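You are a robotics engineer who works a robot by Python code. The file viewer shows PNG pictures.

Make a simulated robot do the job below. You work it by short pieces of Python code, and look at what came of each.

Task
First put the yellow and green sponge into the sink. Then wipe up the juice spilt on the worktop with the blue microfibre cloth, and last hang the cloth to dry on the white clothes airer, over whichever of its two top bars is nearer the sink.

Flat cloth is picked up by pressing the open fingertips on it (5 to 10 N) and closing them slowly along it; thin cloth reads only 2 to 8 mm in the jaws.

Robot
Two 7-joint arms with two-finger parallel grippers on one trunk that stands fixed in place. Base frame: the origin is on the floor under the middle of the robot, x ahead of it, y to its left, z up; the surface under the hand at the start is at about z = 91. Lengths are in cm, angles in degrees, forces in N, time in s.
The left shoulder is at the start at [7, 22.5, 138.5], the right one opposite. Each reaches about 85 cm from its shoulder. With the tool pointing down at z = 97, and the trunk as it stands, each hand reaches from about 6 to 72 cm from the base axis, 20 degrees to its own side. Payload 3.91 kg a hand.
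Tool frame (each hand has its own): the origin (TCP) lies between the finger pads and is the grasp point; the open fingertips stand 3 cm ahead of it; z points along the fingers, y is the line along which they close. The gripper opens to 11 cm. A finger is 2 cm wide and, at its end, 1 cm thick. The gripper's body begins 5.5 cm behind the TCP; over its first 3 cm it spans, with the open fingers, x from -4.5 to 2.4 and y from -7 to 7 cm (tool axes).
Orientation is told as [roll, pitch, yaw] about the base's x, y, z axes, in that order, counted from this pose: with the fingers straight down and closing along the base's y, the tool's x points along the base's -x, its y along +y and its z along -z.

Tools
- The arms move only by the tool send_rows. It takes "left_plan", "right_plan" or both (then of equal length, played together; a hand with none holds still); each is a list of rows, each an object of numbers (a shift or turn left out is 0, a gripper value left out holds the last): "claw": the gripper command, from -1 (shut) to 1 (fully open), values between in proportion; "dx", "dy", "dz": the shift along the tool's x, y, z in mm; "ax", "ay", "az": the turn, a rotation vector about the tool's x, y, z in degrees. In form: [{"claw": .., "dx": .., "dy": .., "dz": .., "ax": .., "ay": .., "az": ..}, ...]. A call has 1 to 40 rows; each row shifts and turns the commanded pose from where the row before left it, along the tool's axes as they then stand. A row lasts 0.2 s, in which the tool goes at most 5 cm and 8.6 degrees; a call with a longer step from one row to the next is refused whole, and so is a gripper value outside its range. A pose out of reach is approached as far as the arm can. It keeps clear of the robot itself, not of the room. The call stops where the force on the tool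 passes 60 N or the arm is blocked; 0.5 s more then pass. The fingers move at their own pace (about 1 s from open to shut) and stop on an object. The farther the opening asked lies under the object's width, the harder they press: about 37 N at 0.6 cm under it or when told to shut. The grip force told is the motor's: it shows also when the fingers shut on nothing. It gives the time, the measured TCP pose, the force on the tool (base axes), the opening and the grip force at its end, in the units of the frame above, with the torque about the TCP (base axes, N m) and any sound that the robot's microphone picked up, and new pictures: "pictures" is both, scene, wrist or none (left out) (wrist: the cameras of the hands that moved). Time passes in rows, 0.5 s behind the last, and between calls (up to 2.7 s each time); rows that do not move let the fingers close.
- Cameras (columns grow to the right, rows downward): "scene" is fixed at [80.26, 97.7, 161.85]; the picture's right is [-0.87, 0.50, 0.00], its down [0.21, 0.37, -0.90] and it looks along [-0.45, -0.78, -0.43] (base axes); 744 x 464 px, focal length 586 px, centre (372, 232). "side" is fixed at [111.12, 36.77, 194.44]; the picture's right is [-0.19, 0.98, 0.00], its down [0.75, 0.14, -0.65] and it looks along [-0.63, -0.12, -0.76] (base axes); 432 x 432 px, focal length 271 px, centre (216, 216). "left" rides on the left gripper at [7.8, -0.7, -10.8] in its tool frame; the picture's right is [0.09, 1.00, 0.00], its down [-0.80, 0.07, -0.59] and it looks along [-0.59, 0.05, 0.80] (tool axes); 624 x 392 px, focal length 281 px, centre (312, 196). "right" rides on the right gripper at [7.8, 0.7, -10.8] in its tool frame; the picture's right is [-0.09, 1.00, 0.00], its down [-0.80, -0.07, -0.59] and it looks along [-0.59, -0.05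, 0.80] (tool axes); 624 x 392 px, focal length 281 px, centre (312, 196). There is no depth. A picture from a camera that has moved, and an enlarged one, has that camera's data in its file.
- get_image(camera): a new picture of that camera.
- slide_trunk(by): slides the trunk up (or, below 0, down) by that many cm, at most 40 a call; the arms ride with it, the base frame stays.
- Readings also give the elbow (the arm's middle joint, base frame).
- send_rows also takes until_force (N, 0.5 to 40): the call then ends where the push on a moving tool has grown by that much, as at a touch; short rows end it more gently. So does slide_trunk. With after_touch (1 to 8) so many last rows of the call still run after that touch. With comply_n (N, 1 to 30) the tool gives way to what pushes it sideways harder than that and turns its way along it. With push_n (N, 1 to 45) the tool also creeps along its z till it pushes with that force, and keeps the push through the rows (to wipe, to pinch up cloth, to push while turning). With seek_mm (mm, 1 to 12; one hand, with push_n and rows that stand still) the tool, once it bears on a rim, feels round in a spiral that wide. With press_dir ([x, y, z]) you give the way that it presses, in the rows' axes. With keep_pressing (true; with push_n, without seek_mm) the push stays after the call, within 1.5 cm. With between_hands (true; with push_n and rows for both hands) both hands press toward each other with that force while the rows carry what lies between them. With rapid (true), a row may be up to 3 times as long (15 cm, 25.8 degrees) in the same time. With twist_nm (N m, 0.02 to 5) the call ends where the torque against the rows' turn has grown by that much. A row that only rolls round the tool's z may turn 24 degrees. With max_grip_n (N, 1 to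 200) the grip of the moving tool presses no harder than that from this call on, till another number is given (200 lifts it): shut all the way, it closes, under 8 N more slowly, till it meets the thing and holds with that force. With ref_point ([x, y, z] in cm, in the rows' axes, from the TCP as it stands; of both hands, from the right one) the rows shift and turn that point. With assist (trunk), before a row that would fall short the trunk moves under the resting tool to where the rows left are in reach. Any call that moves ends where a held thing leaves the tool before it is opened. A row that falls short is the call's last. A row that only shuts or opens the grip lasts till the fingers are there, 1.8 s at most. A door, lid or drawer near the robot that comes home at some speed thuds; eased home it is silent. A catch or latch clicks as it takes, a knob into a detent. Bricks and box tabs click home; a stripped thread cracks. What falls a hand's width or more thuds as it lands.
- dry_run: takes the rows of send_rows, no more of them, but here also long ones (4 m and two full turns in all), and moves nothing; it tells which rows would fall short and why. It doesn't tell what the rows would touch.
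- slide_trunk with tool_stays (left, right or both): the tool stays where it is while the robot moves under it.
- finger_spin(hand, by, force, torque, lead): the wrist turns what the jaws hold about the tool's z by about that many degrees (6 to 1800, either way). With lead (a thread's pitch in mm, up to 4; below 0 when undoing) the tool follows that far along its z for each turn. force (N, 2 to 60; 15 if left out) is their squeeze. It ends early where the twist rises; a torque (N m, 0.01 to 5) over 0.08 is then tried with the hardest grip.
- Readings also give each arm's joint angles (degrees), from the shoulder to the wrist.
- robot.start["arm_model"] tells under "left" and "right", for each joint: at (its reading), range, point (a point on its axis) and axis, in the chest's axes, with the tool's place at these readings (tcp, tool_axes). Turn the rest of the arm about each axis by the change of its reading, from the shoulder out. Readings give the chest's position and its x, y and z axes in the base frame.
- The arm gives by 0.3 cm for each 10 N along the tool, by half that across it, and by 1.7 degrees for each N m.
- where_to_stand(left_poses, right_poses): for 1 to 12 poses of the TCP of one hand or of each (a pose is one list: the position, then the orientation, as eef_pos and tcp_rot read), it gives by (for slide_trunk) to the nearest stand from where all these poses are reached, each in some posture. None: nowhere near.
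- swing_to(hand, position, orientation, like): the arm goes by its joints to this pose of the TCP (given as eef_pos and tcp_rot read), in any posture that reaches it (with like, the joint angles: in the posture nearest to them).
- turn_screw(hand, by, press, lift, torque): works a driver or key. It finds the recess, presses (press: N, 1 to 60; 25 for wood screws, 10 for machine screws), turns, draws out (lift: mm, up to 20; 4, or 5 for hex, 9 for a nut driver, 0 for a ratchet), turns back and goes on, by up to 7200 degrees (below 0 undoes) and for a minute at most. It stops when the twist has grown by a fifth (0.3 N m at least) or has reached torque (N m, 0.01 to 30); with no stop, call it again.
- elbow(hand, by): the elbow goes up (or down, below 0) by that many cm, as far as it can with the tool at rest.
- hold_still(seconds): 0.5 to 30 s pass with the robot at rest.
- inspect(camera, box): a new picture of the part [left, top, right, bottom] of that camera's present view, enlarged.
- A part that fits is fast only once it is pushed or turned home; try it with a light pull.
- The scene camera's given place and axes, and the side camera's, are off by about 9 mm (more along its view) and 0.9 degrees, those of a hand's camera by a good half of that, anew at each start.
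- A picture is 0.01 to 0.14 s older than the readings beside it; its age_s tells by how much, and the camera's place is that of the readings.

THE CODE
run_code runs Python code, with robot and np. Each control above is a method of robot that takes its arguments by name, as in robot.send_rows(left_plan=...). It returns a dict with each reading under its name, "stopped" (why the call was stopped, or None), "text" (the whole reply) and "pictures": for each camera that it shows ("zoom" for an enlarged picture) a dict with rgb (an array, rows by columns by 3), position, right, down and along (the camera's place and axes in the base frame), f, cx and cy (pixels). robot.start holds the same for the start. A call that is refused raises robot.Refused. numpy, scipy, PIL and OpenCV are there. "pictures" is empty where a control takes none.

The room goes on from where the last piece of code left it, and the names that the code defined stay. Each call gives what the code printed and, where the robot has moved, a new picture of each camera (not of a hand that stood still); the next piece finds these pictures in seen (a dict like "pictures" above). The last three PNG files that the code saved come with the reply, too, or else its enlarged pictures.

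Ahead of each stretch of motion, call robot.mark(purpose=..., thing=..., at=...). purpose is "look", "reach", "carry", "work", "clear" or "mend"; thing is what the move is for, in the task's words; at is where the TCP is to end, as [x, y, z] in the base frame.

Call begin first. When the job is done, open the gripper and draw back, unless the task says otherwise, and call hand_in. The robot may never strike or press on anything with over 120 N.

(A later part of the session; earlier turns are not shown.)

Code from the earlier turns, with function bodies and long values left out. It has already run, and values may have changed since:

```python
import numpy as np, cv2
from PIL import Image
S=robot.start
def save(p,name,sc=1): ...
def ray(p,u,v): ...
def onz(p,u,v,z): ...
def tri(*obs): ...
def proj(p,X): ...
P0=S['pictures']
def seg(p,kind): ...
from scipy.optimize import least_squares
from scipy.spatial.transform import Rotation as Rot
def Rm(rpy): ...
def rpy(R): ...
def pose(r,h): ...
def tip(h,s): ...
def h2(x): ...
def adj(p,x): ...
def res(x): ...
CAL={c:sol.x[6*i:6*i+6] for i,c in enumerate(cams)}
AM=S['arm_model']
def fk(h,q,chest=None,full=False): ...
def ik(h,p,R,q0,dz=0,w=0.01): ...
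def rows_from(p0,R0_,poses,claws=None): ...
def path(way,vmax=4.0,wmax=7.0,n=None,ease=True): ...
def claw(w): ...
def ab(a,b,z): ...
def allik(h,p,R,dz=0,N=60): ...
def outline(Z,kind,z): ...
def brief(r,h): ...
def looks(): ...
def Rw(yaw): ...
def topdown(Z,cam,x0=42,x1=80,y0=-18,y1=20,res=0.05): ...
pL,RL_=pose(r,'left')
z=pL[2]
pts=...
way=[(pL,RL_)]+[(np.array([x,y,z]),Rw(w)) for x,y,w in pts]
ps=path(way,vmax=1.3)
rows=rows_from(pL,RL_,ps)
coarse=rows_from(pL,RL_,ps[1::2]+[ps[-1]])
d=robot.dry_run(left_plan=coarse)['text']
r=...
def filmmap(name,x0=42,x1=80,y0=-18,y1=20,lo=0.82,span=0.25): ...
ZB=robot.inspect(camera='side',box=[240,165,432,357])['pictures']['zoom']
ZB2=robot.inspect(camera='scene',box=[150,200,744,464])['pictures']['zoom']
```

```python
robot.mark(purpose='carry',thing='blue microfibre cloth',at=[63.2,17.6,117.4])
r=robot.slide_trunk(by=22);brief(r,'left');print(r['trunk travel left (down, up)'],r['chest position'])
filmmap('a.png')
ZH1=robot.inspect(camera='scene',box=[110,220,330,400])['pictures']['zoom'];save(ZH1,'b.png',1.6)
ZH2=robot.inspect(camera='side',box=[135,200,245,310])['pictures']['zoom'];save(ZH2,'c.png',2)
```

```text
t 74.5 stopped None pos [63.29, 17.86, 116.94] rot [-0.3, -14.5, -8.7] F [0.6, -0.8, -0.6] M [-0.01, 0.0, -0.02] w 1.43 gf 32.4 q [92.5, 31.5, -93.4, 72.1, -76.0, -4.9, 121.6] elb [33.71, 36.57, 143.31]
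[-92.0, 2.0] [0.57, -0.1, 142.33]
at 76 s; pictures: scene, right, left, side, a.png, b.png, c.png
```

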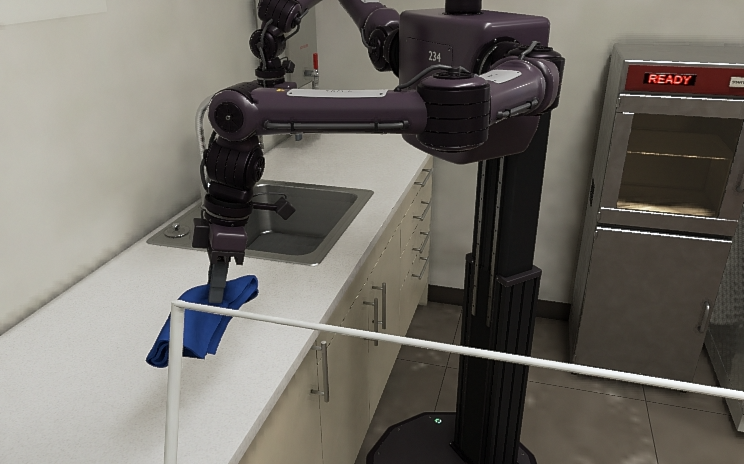

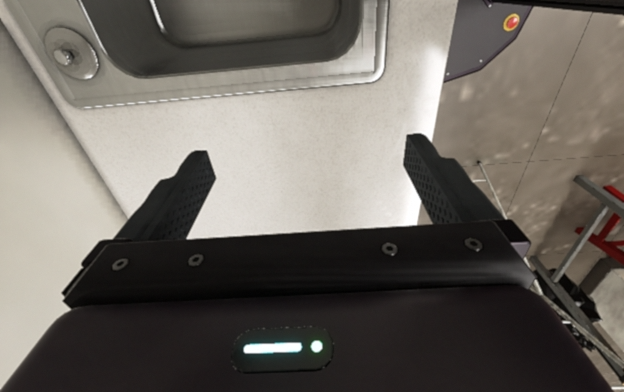

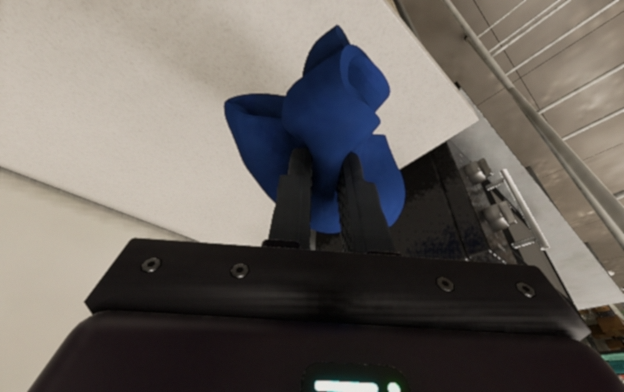

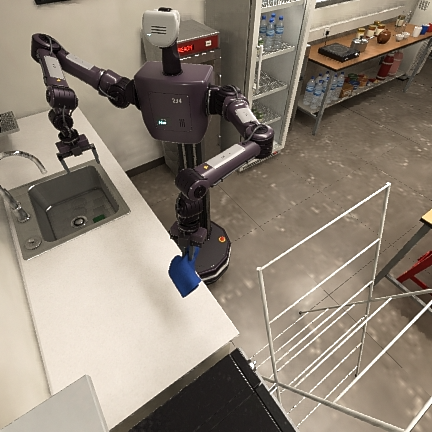

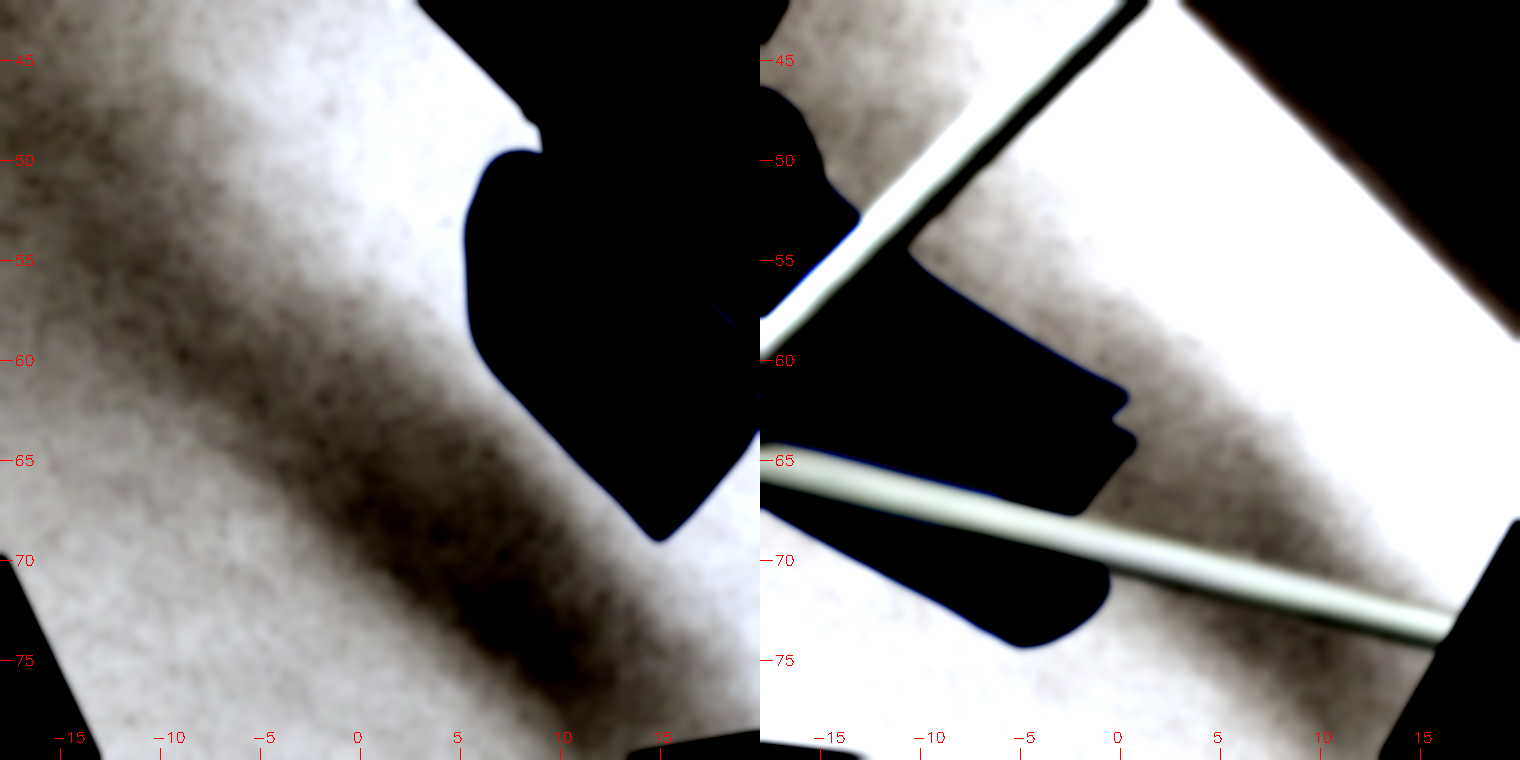

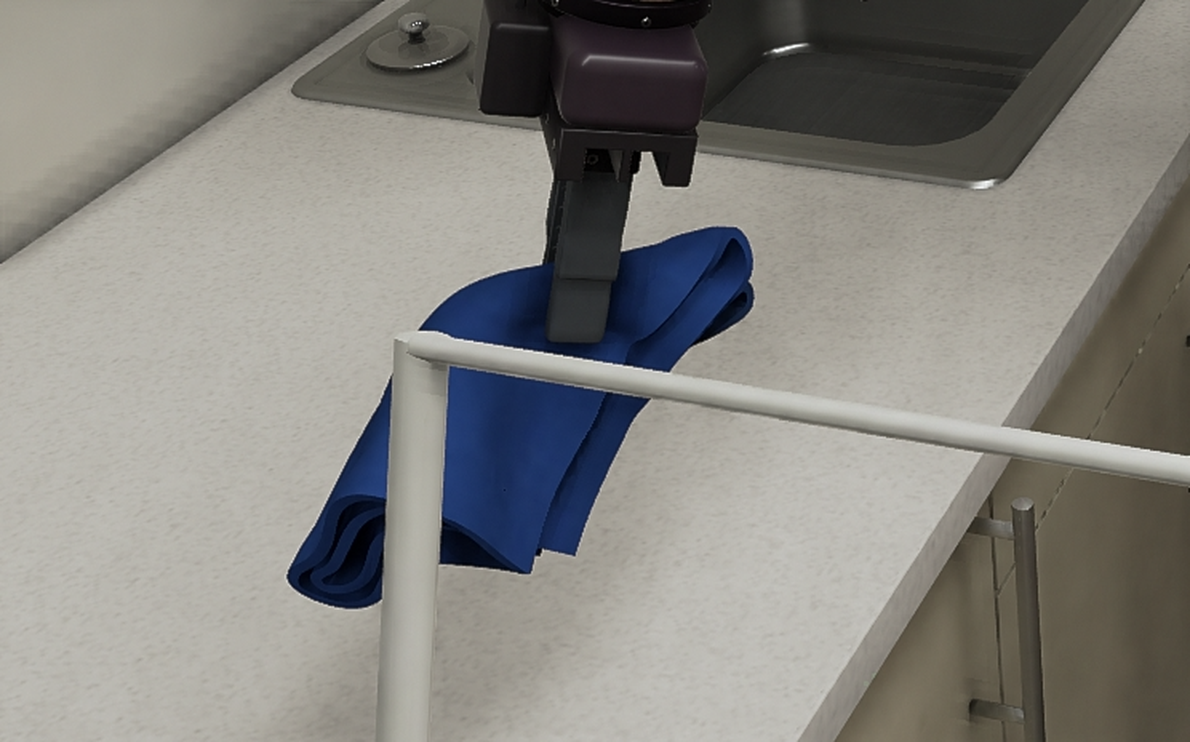

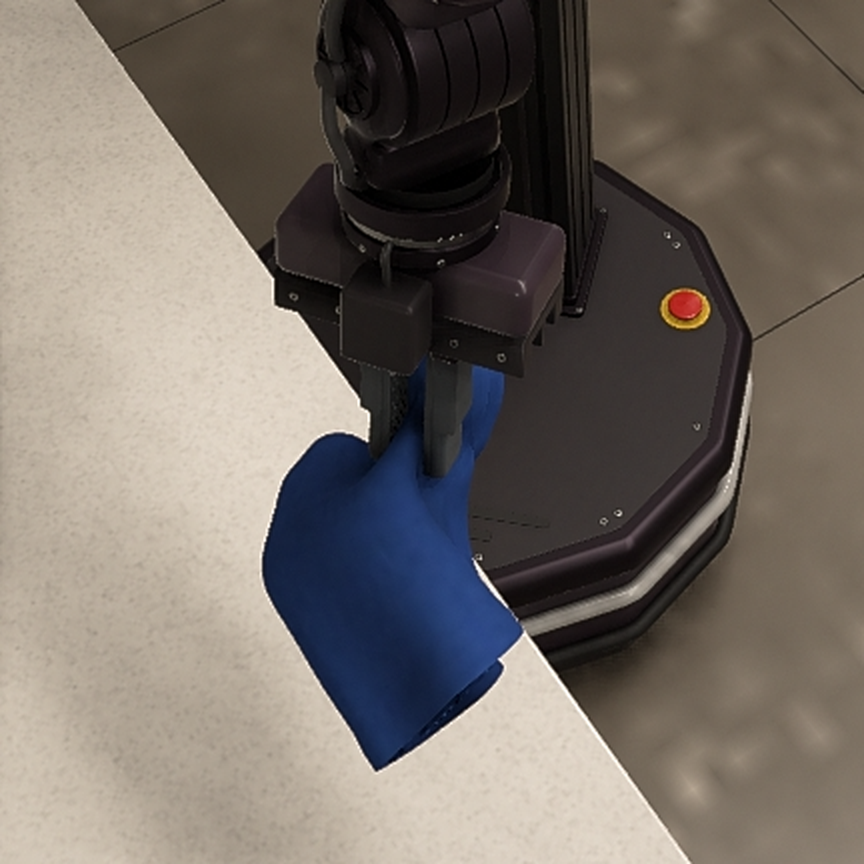

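```python
pL,RL_=pose(r,'left');W=seen['left']
def sc(u,v,k): return ((u+0.5)/k-0.5,(v+0.5)/k-0.5)
a=adj(ZH1,CAL['scene']);b=adj(ZH2,CAL['side'])
print('tips',[ (proj(a,pL+RL_@np.array([0,s*1.3,3]))*1.6,proj(b,pL+RL_@np.array([0,s*1.3,3]))*2,proj(W,pL+RL_@np.array([1,s*1.3,3]))) for s in(-1,1)])
ZW=robot.inspect(camera='left',box=[190,10,450,250])['pictures']['zoom'];save(ZW,'a.png',2.4)
def rep(n,*o):
    X,e=tri(*o);print(n,X,e,'rel',X-pL,'tool',RL_.T@(X-pL));return X
rep('C',(a,*sc(290,575,1.6)),(b,*sc(378,768,2)))
rep('CDtop',(a,*sc(385,497,1.6)),(b,*sc(522,632,2)))
Wc=dict(W);Wc['cx']=W['cx']+9;Wc['cy']=W['cy']+5
rep('A',(a,*sc(742,232,1.6)),(Wc,350,48))
rep('A2',(a,*sc(750,295,1.6)),(Wc,338,27))
for nm,(u,v) in dict(D1=(530,570),D2=(575,553)).items():
    o,d=ray(a,*sc(u,v,1.6));print(nm,[( (o+d*t).round(1).tolist(),proj(Wc,o+d*t).round(0).tolist(),(proj(b,o+d*t)*2).round(0).tolist()) for t in (90,93,96,99,102)])
o,d=ray(Wc,226,103);print('B',[((o+d*t).round(1).tolist(),(proj(a,o+d*t)*1.6).round(0).tolist(),(proj(b,o+d*t)*2).round(0).tolist()) for t in (16,18,20,22,24)])
# bar
sb=adj(ZB,CAL['side']);sc2=adj(ZB2,CAL['scene'])
def plane(p,u1,u2):
    o,d1=ray(p,*u1);_,d2=ray(p,*u2);n=np.cross(d1,d2);return n/np.linalg.norm(n),o
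n1,o1=plane(sb,h2((100,465)),h2((660,94)));n2,o2=plane(sc2,h2((85,531)),h2((1480,755)))
dB=np.cross(n1,n2);dB/=np.linalg.norm(dB);X=np.linalg.solve(np.array([n1,n2,dB]),[n1@o1,n2@o2,dB@np.array([52,62,129])]);print('bar',X,dB)
```

```text
tips [(array([565.36, 306.67]), array([387.19, 445.82]), array([292.53, 143.28])), (array([573.72, 341.33]), array([441.62, 462.48]), array([339.73, 147.04]))]
C [ 75.42  18.4  107.14] [0.07, 0.07] rel [12.13  0.54 -9.8 ] tool [-9.07  2.44 12.46]
CDtop [ 71.86  24.29 113.54] [0.51, 0.51] rel [ 8.57  6.43 -3.4 ] tool [-6.41  7.68  5.13]
A [ 57.08  18.88 116.47] [0.38, 0.38] rel [-6.21  1.02 -0.47] tool [ 6.21  0.06 -1.13]
A2 [ 57.19  18.64 113.69] [0.13, 0.13] rel [-6.1   0.78 -3.25] tool [ 6.76 -0.14  1.61]
D1 [([68.2, 25.5, 109.4], [429.0, 160.0], [571.0, 617.0]), ([67.8, 23.1, 107.6], [394.0, 142.0], [521.0, 619.0]), ([67.4, 20.7, 105.9], [363.0, 126.0], [474.0, 621.0]), ([67.0, 18.3, 104.1], [334.0, 111.0], [428.0, 622.0]), ([66.5, 15.9, 102.4], [307.0, 97.0], [384.0, 624.0])]
D2 [([66.6, 25.6, 109.6], [436.0, 145.0], [580.0, 583.0]), ([66.1, 23.2, 107.9], [399.0, 127.0], [532.0, 584.0]), ([65.7, 20.8, 106.1], [366.0, 109.0], [484.0, 586.0]), ([65.2, 18.4, 104.4], [335.0, 94.0], [439.0, 587.0]), ([64.8, 16.0, 102.6], [307.0, 79.0], [396.0, 589.0])]
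B [([60.5, 12.9, 112.8], [627.0, 271.0], [333.0, 388.0]), ([61.5, 12.2, 111.2], [603.0, 304.0], [316.0, 422.0]), ([62.5, 11.5, 109.6], [579.0, 336.0], [300.0, 456.0]), ([63.4, 10.8, 108.0], [556.0, 367.0], [284.0, 490.0]), ([64.4, 10.0, 106.4], [533.0, 398.0], [268.0, 522.0])]
bar [ 52.29  62.29 129.04] [-0.71  0.71  0.  ]
at 76 s; pictures: a.png
```

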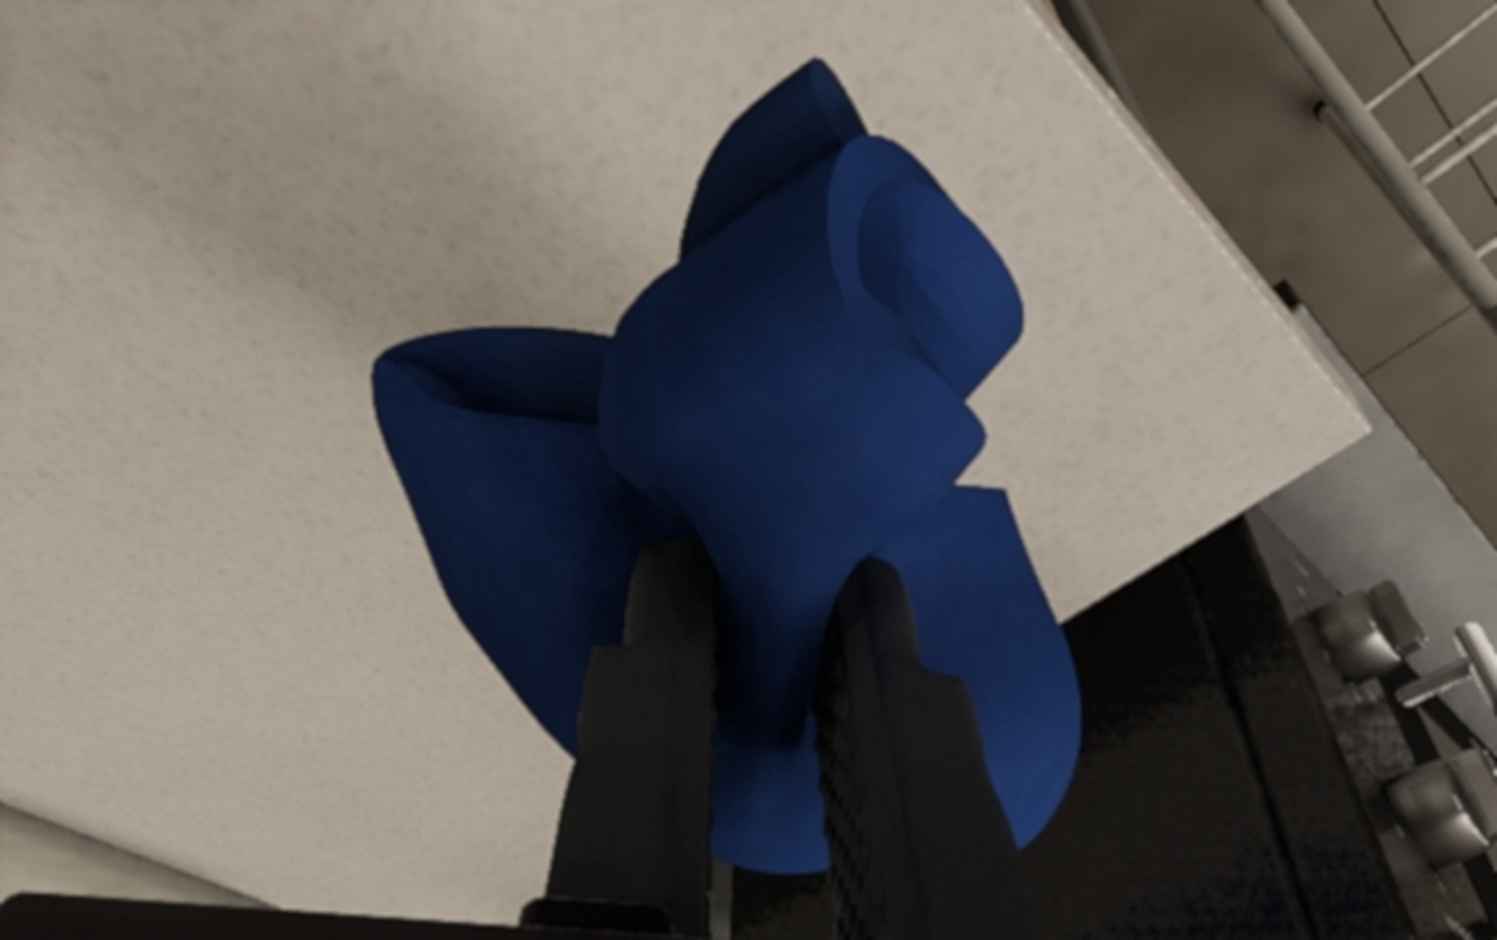

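```python
BAR0=np.array([52.29,62.29,129.04]);LB=np.array([-1,1,0])/2**.5;NB=np.array([1,1,0])/2**.5
def bar(l,n,z): return np.array([*(BAR0+l*LB+n*NB)[:2],z])
def carry(yaw,l,n,zt=143):
    way=[(pL,RL_),(np.array([59,27,131.]),Rw(-8.7+(yaw+8.7)*0.25)),(bar(l-14,-14,zt-1),Rw(-8.7+(yaw+8.7)*0.68)),(bar(l,n,zt),Rw(yaw))]
    return path(way,vmax=3,wmax=6)
for yaw,l,n in ((97,0,-1.6),(97,6,-1.6),(92,0,-1.6),(97,-5,-1.6),(-83,0,1.6)):
    ps=carry(yaw,l,n);ps2=ps+[(bar(l,n,134),Rw(yaw))]
    print(yaw,l,len(ps),robot.dry_run(left_plan=rows_from(pL,RL_,ps2))['text'][:200])
    q=np.array(r['left_joint angles'])
    for p,R in ps2: q,e=ik('left',p,R,q,4)
    print('   ',q.round(0),round(e,2),fk('left',q,r['chest position'],True)[2][3],proj(adj(seen['scene'],CAL['scene']),bar(l+11,3,125)))
```

```text
97 0 22 left hand would fall short: row 14, 15, 16, 17, 18, 19, 20, 21, 22, 23 (row 14: joint 3, 5 at its end (1 is at the shoulder); short by 2.6 cm and 6.0 degrees; another posture of the arm reaches the la
    [ 133.   49. -147.   49.  -84.   20.  172.] 2.62 [ 23.22  44.38 155.09] [571.32 427.64]
97 6 23 left hand would fall short: row 13, 14, 15, 16, 17, 18, 19, 20, 21, 22, 23, 24 (row 13: joint 3, 5 at its end (1 is at the shoulder); short by 0.7 cm and 1.0 degrees; another posture of the arm reache
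    [ 139.   58. -147.   53.  -84.   11.  171.] 3.17 [ 19.43  47.23 154.04] [646.33 441.56]
92 0 22 left hand would fall short: row 14, 15, 16, 17, 18, 19, 20, 21, 22, 23 (row 14: joint 3, 5 at its end (1 is at the shoulder); short by 2.4 cm and 5.0 degrees; another posture of the arm reaches the la
    [ 135.   50. -147.   53.  -84.   18.  172.] 1.98 [ 22.35  44.85 155.35] [571.32 427.64]
97 -5 22 left hand would fall short: row 14, 15, 16, 17, 18, 19, 20, 21, 22, 23 (row 14: joint 3, 5, 7 at its end (1 is at the shoulder); short by 0.7 cm and 2.0 degrees; another posture of the arm reaches the
    [ 127.   41. -147.   42.  -84.   27.  172.] 2.72 [ 26.73  41.33 155.07] [512.12 416.65]
-83 0 22 left hand would fall short: row 14, 15, 16, 17, 18, 19, 20, 21, 22, 23 (row 14: joint 3, 5 at its end (1 is at the shoulder); short by 2.9 cm and 5.0 degrees; another posture of the arm reaches the la
    [ 125.   49. -147.   29.  -84.   48.  -15.] 5.1 [ 24.85  44.37 152.73] [571.32 427.64]
at 76 s; pictures: scene, side
```

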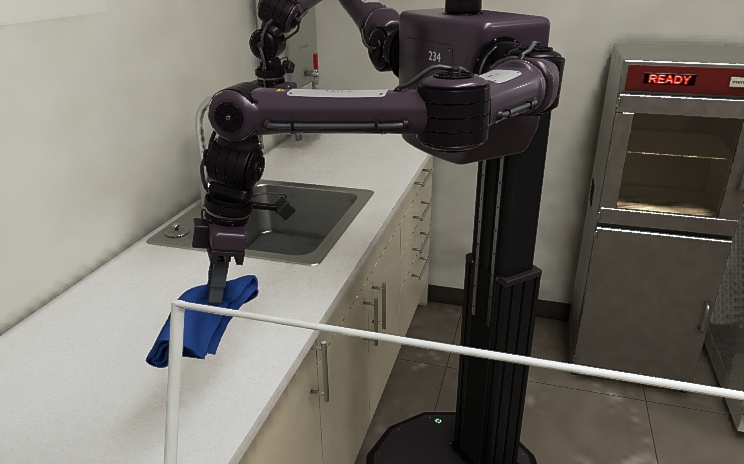

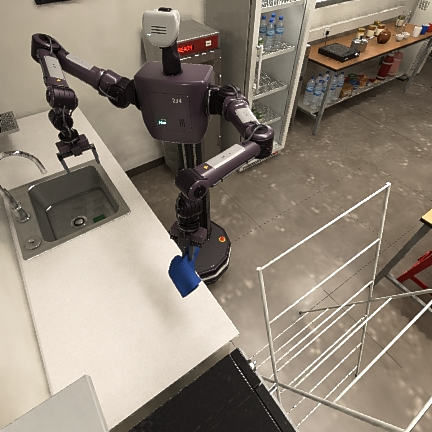

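```python
rgL=np.array(AM['left']['range'])
def ikm(p,R,q0,dz):
    ch=np.array(S['chest position'])+[0.5,0,dz];mid=rgL.mean(1);half=(rgL[:,1]-rgL[:,0])/2
    def f(q):
        P,RR=fk('left',q,ch);m=np.minimum(q-rgL[:,0],rgL[:,1]-q)
        return np.r_[P-p,np.degrees(Rot.from_matrix(RR@R.T).as_rotvec())*0.3,0.01*np.maximum(0,20-m)]
    s=least_squares(f,np.clip(q0,rgL[:,0]+1,rgL[:,1]-1),bounds=(rgL[:,0],rgL[:,1]),max_nfev=60)
    return s.x,np.linalg.norm(s.fun[:6]),np.minimum(s.x-rgL[:,0],rgL[:,1]-s.x).min()
qa=np.array([130,50,-140,50,-80,20,160.])
for yaw in (97,):
  for pitch in (-15,-25,-35):
    for l in (-8,0,8,16):
      out=[]
      for z in (142,134):
        q,e,m=ikm(bar(l,-1.6,z),Rm([0,pitch,yaw]),qa,5.5);out.append((q.round(0).tolist(),round(e,1),round(m)))
      print(yaw,pitch,l,out)
print('other branches')
for l in (0,8):
    sols=allik('left',bar(l,-1.6,142),Rw(97),5.5,N=30)
    for q in sols[:8]: print(l,q.round(0),np.minimum(q-rgL[:,0],rgL[:,1]-q).min().round(0),fk('left',q,np.array(S['chest position'])+[0,0,5.5],True)[2][3])
```

```text
97 -15 -8 [([133.0, 39.0, -147.0, 43.0, -84.0, 27.0, 172.0], np.float64(4.5), 0), ([122.0, 37.0, -147.0, 38.0, -84.0, 31.0, 172.0], np.float64(2.7), 0)]
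97 -15 0 [([142.0, 50.0, -147.0, 52.0, -84.0, 17.0, 172.0], np.float64(4.9), 0), ([132.0, 50.0, -147.0, 49.0, -84.0, 20.0, 172.0], np.float64(2.3), 0)]
97 -15 8 [([147.0, 59.0, -147.0, 50.0, -84.0, 8.0, 165.0], np.float64(6.1), 0), ([140.0, 61.0, -147.0, 53.0, -84.0, 9.0, 169.0], np.float64(3.1), 0)]
97 -15 16 [([146.0, 61.0, -147.0, 38.0, -84.0, 5.0, 151.0], np.float64(6.7), 0), ([140.0, 66.0, -147.0, 43.0, -84.0, 6.0, 156.0], np.float64(3.9), 0)]
97 -25 -8 [([133.0, 37.0, -147.0, 44.0, -84.0, 20.0, 172.0], np.float64(4.7), 0), ([121.0, 35.0, -147.0, 38.0, -84.0, 24.0, 172.0], np.float64(3.6), 0)]
97 -25 0 [([141.0, 49.0, -147.0, 54.0, -84.0, 9.0, 172.0], np.float64(4.8), 0), ([131.0, 48.0, -147.0, 51.0, -84.0, 13.0, 172.0], np.float64(3.0), 0)]
97 -25 8 [([147.0, 58.0, -147.0, 55.0, -84.0, -0.0, 167.0], np.float64(5.6), 0), ([140.0, 61.0, -147.0, 59.0, -84.0, -0.0, 172.0], np.float64(2.9), 0)]
97 -25 16 [([148.0, 62.0, -147.0, 44.0, -84.0, -4.0, 154.0], np.float64(6.1), 0), ([144.0, 68.0, -147.0, 51.0, -84.0, -6.0, 160.0], np.float64(3.5), 0)]
97 -35 -8 [([131.0, 35.0, -147.0, 46.0, -84.0, 13.0, 172.0], np.float64(5.2), 0), ([119.0, 32.0, -147.0, 38.0, -84.0, 17.0, 172.0], np.float64(4.6), 0)]
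97 -35 0 [([141.0, 48.0, -147.0, 57.0, -84.0, 2.0, 172.0], np.float64(5.1), 0), ([130.0, 47.0, -147.0, 53.0, -84.0, 6.0, 172.0], np.float64(4.1), 0)]
97 -35 8 [([147.0, 59.0, -147.0, 60.0, -84.0, -10.0, 170.0], np.float64(5.4), 0), ([141.0, 62.0, -147.0, 63.0, -84.0, -9.0, 172.0], np.float64(3.2), 0)]
97 -35 16 [([150.0, 65.0, -147.0, 52.0, -84.0, -15.0, 158.0], np.float64(5.7), 0), ([146.0, 71.0, -147.0, 60.0, -84.0, -19.0, 165.0], np.float64(3.4), 0)]
other branches
0 [129.  23. 117.  39.  78.  63. -59.] 6.0 [ 28.62  35.65 160.08]
0 [136.  17. 124.  55.  49.  68. -85.] 23.0 [ 27.53  32.63 163.33]
0 [138.  15. 129.  59.  34.  69. -97.] 18.0 [ 26.8   32.02 164.38]
0 [ 142.   16.  139.   63.    3.   70. -120.] 8.0 [ 25.57  32.04 165.49]
0 [137.  16. 127.  57.  41.  68. -91.] 20.0 [ 27.15  32.25 163.92]
8 [ 143.   20.  125.   63.   24.   67. -113.] 22.0 [ 24.53  34.12 165.34]
8 [136.  22. 114.  53.  58.  63. -85.] 26.0 [ 26.44  35.4  162.81]
8 [128.  28. 103.  37.  84.  53. -63.] 0.0 [ 27.31  38.19 159.49]
8 [ 144.   20.  127.   64.   19.   67. -116.] 20.0 [ 24.3   34.12 165.53]
8 [-38. 146. -13.  46. -72.  59. 172.] 0.0 [ 23.81  39.54 162.05]
8 [128.  28. 103.  37.  84.  53. -63.] 0.0 [ 27.31  38.19 159.49]
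8 [139.  20. 119.  59.  44.  65. -97.] 28.0 [ 25.66  34.59 164.09]
8 [-43. 144.  -4.  37. -84.  53. 161.] 0.0 [ 24.76  40.45 160.16]
at 76 s; pictures: none, as the robot has not moved
```

```python
def Rh(yaw,pitch,th):
    # th>0: fingers lean toward the far side of the bar
    return Rot.from_rotvec(-LB*np.radians(th)).as_matrix()@Rm([0,pitch,yaw])
print(Rh(97,0,20)[:,2])
qa=np.array([120,40,-130,50,-70,0,160.])
for yaw in (88,97):
 for pitch in (-15,-5):
  for th in (15,25,35):
    for l in (0,8,16):
      out=[]
      for z in (142,134):
        q,e,m=ikm(bar(l,-2,z),Rh(yaw,pitch,th),qa,4);out.append((q.round(0).astype(int).tolist(),float(round(e,1)),round(m)))
      print(yaw,pitch,th,l,out)
```

```text
[ 0.24  0.24 -0.94]
88 -15 15 0 [([151, 55, -147, 65, -84, 5, 172], 2.1, 0), ([143, 62, -141, 68, -84, -1, 172], 1.7, 0)]
88 -15 15 8 [([158, 65, -147, 63, -84, -4, 163], 3.9, 0), ([155, 72, -147, 71, -84, -10, 168], 1.7, 0)]
88 -15 15 16 [([161, 69, -147, 52, -84, -8, 148], 5.0, 0), ([159, 78, -147, 60, -84, -14, 152], 3.4, 0)]
88 -15 25 0 [([156, 60, -146, 73, -84, -5, 172], 2.1, 0), ([136, 76, -120, 81, -84, -23, 172], 2.2, 0)]
88 -15 25 8 [([165, 72, -147, 73, -84, -16, 167], 2.9, 0), ([163, 81, -147, 81, -84, -25, 171], 1.2, 0)]
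88 -15 25 16 [([170, 76, -147, 62, -84, -20, 151], 4.4, 0), ([29, 109, -24, 85, -73, -12, 166], 0.0, 6)]
88 -15 35 0 [([153, 76, -130, 85, -84, -27, 172], 2.5, 0), ([60, 82, -36, 91, -84, -44, 172], 1.7, 0)]
88 -15 35 8 [([170, 78, -147, 82, -84, -29, 170], 2.2, 0), ([62, 94, -43, 93, -81, -36, 172], 0.0, 0)]
88 -15 35 16 [([35, 113, -22, 88, -73, -15, 166], 0.0, 6), ([74, 105, -58, 93, -72, -28, 162], 0.0, 10)]
88 -5 15 0 [([151, 55, -147, 60, -84, 13, 170], 2.3, 0), ([144, 59, -144, 63, -84, 10, 172], 0.2, 0)]
88 -5 15 8 [([156, 63, -147, 56, -84, 6, 159], 4.3, 0), ([152, 69, -147, 62, -84, 3, 162], 1.8, 0)]
88 -5 15 16 [([156, 66, -147, 43, -84, 4, 144], 5.6, 0), ([153, 73, -147, 50, -84, 1, 147], 3.4, 0)]
88 -5 25 0 [([156, 58, -147, 68, -84, 5, 172], 0.9, 0), ([143, 71, -131, 74, -84, -9, 172], 1.1, 0)]
88 -5 25 8 [([163, 69, -147, 65, -84, -4, 162], 3.0, 0), ([162, 78, -147, 74, -84, -12, 165], 1.2, 0)]
88 -5 25 16 [([166, 72, -147, 53, -84, -6, 146], 4.6, 0), ([165, 82, -147, 60, -84, -13, 149], 3.3, 0)]
88 -5 35 0 [([158, 70, -139, 79, -84, -12, 172], 1.4, 0), ([112, 83, -90, 86, -84, -28, 172], 1.1, 0)]
88 -5 35 8 [([170, 76, -147, 75, -84, -16, 165], 2.3, 0), ([25, 102, -12, 89, -75, -16, 171], 0.0, 1)]
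88 -5 35 16 [([26, 117, -18, 81, -71, 2, 164], 0.0, 8), ([51, 108, -41, 86, -70, -11, 161], 0.0, 11)]
97 -15 15 0 [([148, 52, -147, 57, -84, 10, 172], 3.6, 0), ([139, 56, -143, 59, -84, 7, 172], 3.6, 0)]
97 -15 15 8 [([156, 64, -147, 61, -84, -3, 171], 4.3, 0), ([153, 70, -147, 67, -84, -6, 172], 2.3, 0)]
97 -15 15 16 [([159, 68, -147, 50, -84, -7, 157], 5.3, 0), ([157, 76, -147, 59, -84, -12, 162], 3.5, 0)]
97 -15 25 0 [([153, 57, -146, 64, -84, 2, 172], 4.1, 0), ([121, 79, -102, 79, -84, -25, 172], 4.2, 0)]
97 -15 25 8 [([164, 70, -147, 70, -84, -14, 172], 3.3, 0), ([165, 83, -147, 80, -84, -24, 172], 2.2, 0)]
97 -15 25 16 [([169, 76, -147, 62, -84, -20, 160], 4.5, 0), ([168, 86, -147, 70, -84, -29, 164], 3.3, 0)]
97 -15 35 0 [([135, 80, -107, 84, -84, -32, 172], 4.4, 0), ([32, 75, -2, 91, -84, -53, 172], 3.2, 0)]
97 -15 35 8 [([170, 81, -144, 81, -84, -30, 172], 2.9, 0), ([165, 97, -137, 91, -84, -43, 172], 1.4, 0)]
97 -15 35 16 [([37, 106, -15, 84, -82, -23, 172], 0.0, 0), ([82, 102, -62, 90, -77, -32, 170], 0.0, 2)]
97 -5 15 0 [([148, 53, -147, 55, -84, 17, 172], 2.9, 0), ([140, 55, -146, 55, -84, 18, 172], 2.1, 0)]
97 -5 15 8 [([155, 63, -147, 55, -84, 7, 167], 4.5, 0), ([151, 69, -147, 61, -84, 4, 171], 1.9, 0)]
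97 -5 15 16 [([156, 66, -147, 43, -84, 4, 153], 5.7, 0), ([153, 72, -147, 49, -84, 2, 156], 3.5, 0)]
97 -5 25 0 [([153, 56, -147, 60, -84, 11, 172], 2.7, 0), ([138, 73, -124, 70, -84, -8, 172], 3.0, 0)]
97 -5 25 8 [([162, 68, -147, 65, -84, -3, 171], 3.1, 0), ([161, 78, -147, 72, -84, -10, 172], 1.4, 0)]
97 -5 25 16 [([165, 72, -147, 52, -84, -6, 156], 4.6, 0), ([164, 81, -147, 60, -84, -13, 159], 3.3, 0)]
97 -5 35 0 [([154, 73, -131, 76, -84, -13, 172], 3.4, 0), ([58, 82, -30, 85, -84, -33, 172], 2.7, 0)]
97 -5 35 8 [([170, 76, -147, 74, -84, -15, 172], 2.4, 0), ([97, 92, -72, 86, -84, -27, 172], 0.7, 0)]
97 -5 35 16 [([170, 75, -147, 59, -84, -14, 159], 4.4, 0), ([58, 105, -43, 85, -74, -15, 168], 0.0, 4)]
at 76 s; pictures: none, as the robot has not moved
```

```python
qa=np.array([120,40,-130,50,-70,0,0.])
for yaw in (-83,):
 for pitch in (-25,-15,-5):
  for th in (10,20,30,40):
    for l in (-6,4,12):
      out=[]
      for z in (142,134):
        q,e,m=ikm(bar(l,0,z),Rh(yaw,pitch,th),qa,5.5);out.append((q.round(0).astype(int).tolist(),float(round(e,1)),round(m)))
      print(yaw,pitch,th,l,out)
```

```text
-83 -25 10 -6 [([133, 47, -147, 34, -84, 53, -10], 4.2, 0), ([120, 45, -147, 27, -84, 59, -15], 2.3, 0)]
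-83 -25 10 4 [([143, 59, -147, 39, -84, 42, -16], 5.9, 0), ([130, 58, -147, 34, -84, 48, -21], 3.5, 0)]
-83 -25 10 12 [([146, 64, -147, 33, -84, 35, -25], 7.9, 0), ([134, 65, -147, 31, -84, 42, -29], 5.1, 0)]
-83 -25 20 -6 [([133, 45, -147, 33, -84, 50, -13], 1.7, 0), ([123, 46, -146, 30, -80, 54, -14], 0.0, 1)]
-83 -25 20 4 [([145, 59, -147, 40, -84, 38, -19], 3.4, 0), ([131, 57, -147, 33, -84, 46, -25], 0.9, 0)]
-83 -25 20 12 [([148, 65, -147, 34, -84, 32, -29], 5.5, 0), ([137, 66, -147, 32, -84, 39, -32], 2.6, 0)]
-83 -25 30 -6 [([136, 51, -137, 39, -84, 36, -13], 0.0, 0), ([132, 62, -132, 54, -75, 26, -6], 0.0, 9)]
-83 -25 30 4 [([148, 60, -147, 42, -84, 34, -21], 0.9, 0), ([138, 70, -133, 48, -83, 23, -21], 0.0, 1)]
-83 -25 30 12 [([153, 66, -147, 37, -84, 28, -31], 3.1, 0), ([145, 70, -147, 38, -84, 31, -33], 0.2, 0)]
-83 -25 40 -6 [([144, 63, -132, 60, -77, 17, -5], 0.0, 7), ([137, 72, -129, 69, -70, 11, -3], 0.0, 14)]
-83 -25 40 4 [([155, 71, -137, 55, -84, 15, -20], 0.0, 0), ([147, 82, -129, 64, -79, 7, -18], 0.0, 5)]
-83 -25 40 12 [([162, 72, -147, 45, -84, 19, -32], 1.4, 0), ([165, 85, -143, 54, -84, 6, -32], 0.1, 0)]
-83 -15 10 -6 [([134, 45, -147, 37, -84, 44, -8], 3.3, 0), ([121, 43, -147, 29, -84, 51, -13], 1.2, 0)]
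-83 -15 10 4 [([144, 57, -147, 41, -84, 33, -15], 4.8, 0), ([132, 56, -147, 37, -84, 39, -19], 2.1, 0)]
-83 -15 10 12 [([146, 62, -147, 35, -84, 28, -26], 6.6, 0), ([136, 64, -147, 33, -84, 33, -28], 3.6, 0)]
-83 -15 20 -6 [([134, 44, -147, 36, -84, 41, -10], 0.7, 0), ([128, 53, -135, 44, -81, 29, -6], 0.0, 3)]
-83 -15 20 4 [([147, 58, -147, 44, -84, 29, -16], 2.3, 0), ([136, 61, -142, 43, -84, 29, -18], 0.0, 0)]
-83 -15 20 12 [([150, 64, -147, 38, -84, 24, -27], 4.1, 0), ([142, 66, -147, 38, -84, 27, -28], 1.1, 0)]
-83 -15 30 -6 [([140, 55, -135, 52, -82, 20, -4], 0.0, 2), ([135, 64, -131, 63, -75, 12, 1], 0.0, 9)]
-83 -15 30 4 [([153, 62, -146, 51, -84, 21, -15], 0.0, 0), ([143, 75, -131, 61, -82, 7, -13], 0.0, 2)]
-83 -15 30 12 [([158, 68, -147, 44, -84, 16, -27], 2.1, 0), ([159, 78, -145, 54, -84, 8, -25], 0.0, 0)]
-83 -15 40 -6 [([146, 65, -132, 68, -77, 5, 1], 0.0, 7), ([138, 73, -129, 76, -70, -2, 3], 0.0, 14)]
-83 -15 40 4 [([157, 76, -133, 66, -84, -1, -13], 0.0, 0), ([148, 86, -128, 74, -78, -7, -13], 0.0, 6)]
-83 -15 40 12 [([170, 76, -147, 56, -84, 3, -26], 1.2, 0), ([25, 107, -23, 74, -64, 12, -13], 0.0, 20)]
-83 -5 10 -6 [([135, 43, -147, 40, -84, 36, -6], 2.5, 0), ([122, 41, -147, 32, -84, 41, -9], 0.2, 0)]
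-83 -5 10 4 [([144, 56, -147, 44, -84, 25, -14], 3.9, 0), ([134, 56, -147, 41, -84, 30, -15], 1.0, 0)]
-83 -5 10 12 [([147, 61, -147, 38, -84, 20, -25], 5.3, 0), ([138, 63, -147, 38, -84, 24, -25], 2.3, 0)]
-83 -5 20 -6 [([136, 43, -146, 42, -84, 30, -5], 0.0, 0), ([131, 55, -134, 54, -80, 16, 1], 0.0, 4)]
-83 -5 20 4 [([149, 58, -147, 50, -84, 19, -12], 1.4, 0), ([140, 66, -136, 55, -84, 10, -11], 0.0, 0)]
-83 -5 20 12 [([153, 64, -147, 43, -84, 14, -24], 3.1, 0), ([150, 71, -147, 50, -84, 11, -21], 0.4, 0)]
-83 -5 30 -6 [([142, 56, -134, 60, -82, 8, 3], 0.0, 2), ([135, 64, -131, 70, -75, 1, 7], 0.0, 9)]
-83 -5 30 4 [([156, 66, -144, 62, -84, 5, -8], 0.0, 0), ([145, 78, -130, 70, -81, -6, -7], 0.0, 3)]
-83 -5 30 12 [([163, 71, -147, 54, -84, 2, -21], 1.7, 0), ([167, 84, -147, 65, -84, -9, -19], 0.1, 0)]
-83 -5 40 -6 [([146, 64, -132, 74, -78, -7, 7], 0.0, 6), ([137, 72, -129, 81, -71, -13, 9], 0.0, 13)]
-83 -5 40 4 [([157, 78, -131, 74, -84, -14, -7], 0.0, 0), ([148, 87, -128, 81, -77, -19, -7], 0.0, 7)]
-83 -5 40 12 [([170, 81, -142, 64, -84, -13, -20], 1.7, 0), ([39, 105, -31, 82, -66, -4, -10], 0.0, 18)]
at 76 s; pictures: none, as the robot has not moved
```

```python
def carry2(l,th,pitch=-15,zt=141.5,n=-7):
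    def Ri(s): return Rh(-8.7+(-83+8.7)*s,-15+(pitch+15)*s,th*min(1,s*1.2))
    way=[(pL,RL_),(np.array([60,25,128.]),Ri(0.35)),(np.array([57,37,138.5]),Ri(0.75)),(bar(l,n,zt),Ri(1))]
    return path(way,vmax=2.6,wmax=5)
for l in (-13,-9):
  for th in (12,18,24,30):
    ps=carry2(l,th);R=ps[-1][1]
    ps2=ps+[(bar(l,-3,141.5),R),(bar(l,1,141),R),(bar(l,2,137),R),(bar(l,2.5,133),R)]
    print(l,th,len(ps),robot.dry_run(left_plan=rows_from(pL,RL_,ps2))['text'][:170])
```

```text
-13 12 19 left hand would fall short: row 17, 18, 20, 21 (row 17: joint 3, 5 at its end (1 is at the shoulder); short by 0.7 cm and 1.0 degrees; another posture of the arm reaches 
-13 18 19 left hand would fall short: row 20, 21 (row 20: joint 3, 5 at its end (1 is at the shoulder); short by 2.0 cm and 0.0 degrees; another posture of the arm reaches the last
-13 24 19 left hand would fall short: row 21 (row 21: joint 3, 5 at its end (1 is at the shoulder); short by 0.6 cm and 0.0 degrees; another posture of the arm reaches the last pos
-13 30 19 every row is in reach
-9 12 20 left hand would fall short: row 17, 18, 19, 21, 22 (row 17: joint 3, 5 at its end (1 is at the shoulder); short by 0.7 cm and 1.0 degrees; another posture of the arm reac
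-9 18 20 left hand would fall short: row 19, 21, 22 (row 19: joint 3, 5 at its end (1 is at the shoulder); short by 1.1 cm and 1.0 degrees; another posture of the arm reaches the 
-9 24 20 every row is in reach
-9 30 21 every row is in reach
at 76 s; pictures: scene, side
```

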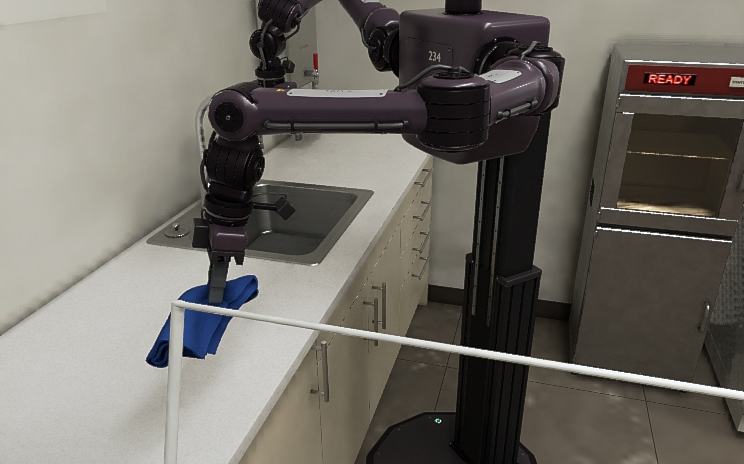

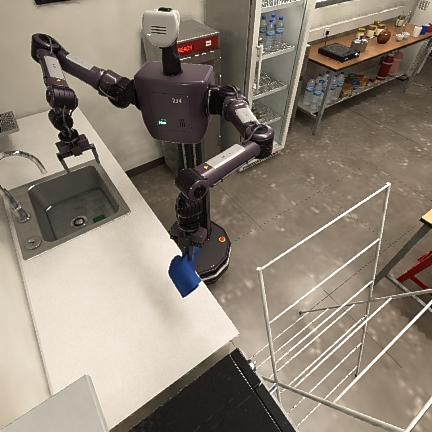

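```python
CP={k:RL_.T@np.array(v) for k,v in dict(C=(12.1,.5,-9.8),CD=(8.6,6.4,-3.4),D=(4.4,4.4,-9.9),B=(-1,-6.2,-7),A=(-6.1,.8,-3.3)).items()}
def lnz(X): X=np.array(X);return np.array([(X-BAR0)@LB,(X-BAR0)@NB,X[2]])
ps=carry2(-9,24,n=-5)
clear=min(np.hypot(lnz(p+R@v)[1],lnz(p+R@v)[2]-129) for p,R in ps for v in CP.values());print('least gap to the bar',clear)
print({k:lnz(ps[-1][0]+ps[-1][1]@v) for k,v in CP.items()})
rows=rows_from(pL,RL_,ps);d=robot.dry_run(left_plan=rows)['text'];print(d)
if 'every row' in d and clear>2.5:
    robot.mark(purpose='carry',thing='blue microfibre cloth',at=list(bar(-9,0.5,133.5)))
    r=robot.send_rows(left_plan=rows);brief(r,'left')
def hanglook():
    global ZH1,ZH2,ZW
    p,R=pose(r,'left')
    c=proj(adj(P0['scene'],CAL['scene']),p+[2,-2,-5]);ZH1=robot.inspect(camera='scene',box=[int(c[0]-150),int(c[1]-100),int(c[0]+150),min(464,int(c[1]+100))])['pictures']['zoom'];save(ZH1,'a.png',1.6)
    c=proj(adj(P0['side'],CAL['side']),p+[2,-2,-4]);ZH2=robot.inspect(camera='side',box=[int(c[0]-45),int(c[1]-45),int(c[0]+45),int(c[1]+45)])['pictures']['zoom'];save(ZH2,'b.png',2)
    ZW=robot.get_image(camera='left')['pictures']['left'];save(ZW,'c.png',2)
hanglook()
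```

```text
least gap to the bar 4.2232643455266405
{'C': array([-19.9 ,  -6.07, 130.42]), 'CD': array([-19.66,  -2.4 , 139.05]), 'D': array([-15.09,   0.54, 133.19]), 'B': array([ -5.17,  -6.65, 133.07]), 'A': array([ -4.1 ,  -0.28, 139.93])}
every row is in reach
t 81.7 stopped None pos [54.98, 52.15, 141.54] rot [18.8, 0.3, -85.2] F [-0.7, -0.5, -1.0] M [-0.05, -0.04, 0.19] w 1.37 gf 30.2 q [147.3, 52.2, -140.3, 61.8, -85.0, 26.3, 5.1] elb [18.93, 45.76, 157.77]
at 82 s; pictures: scene, left, side, a.png, b.png, c.png
```

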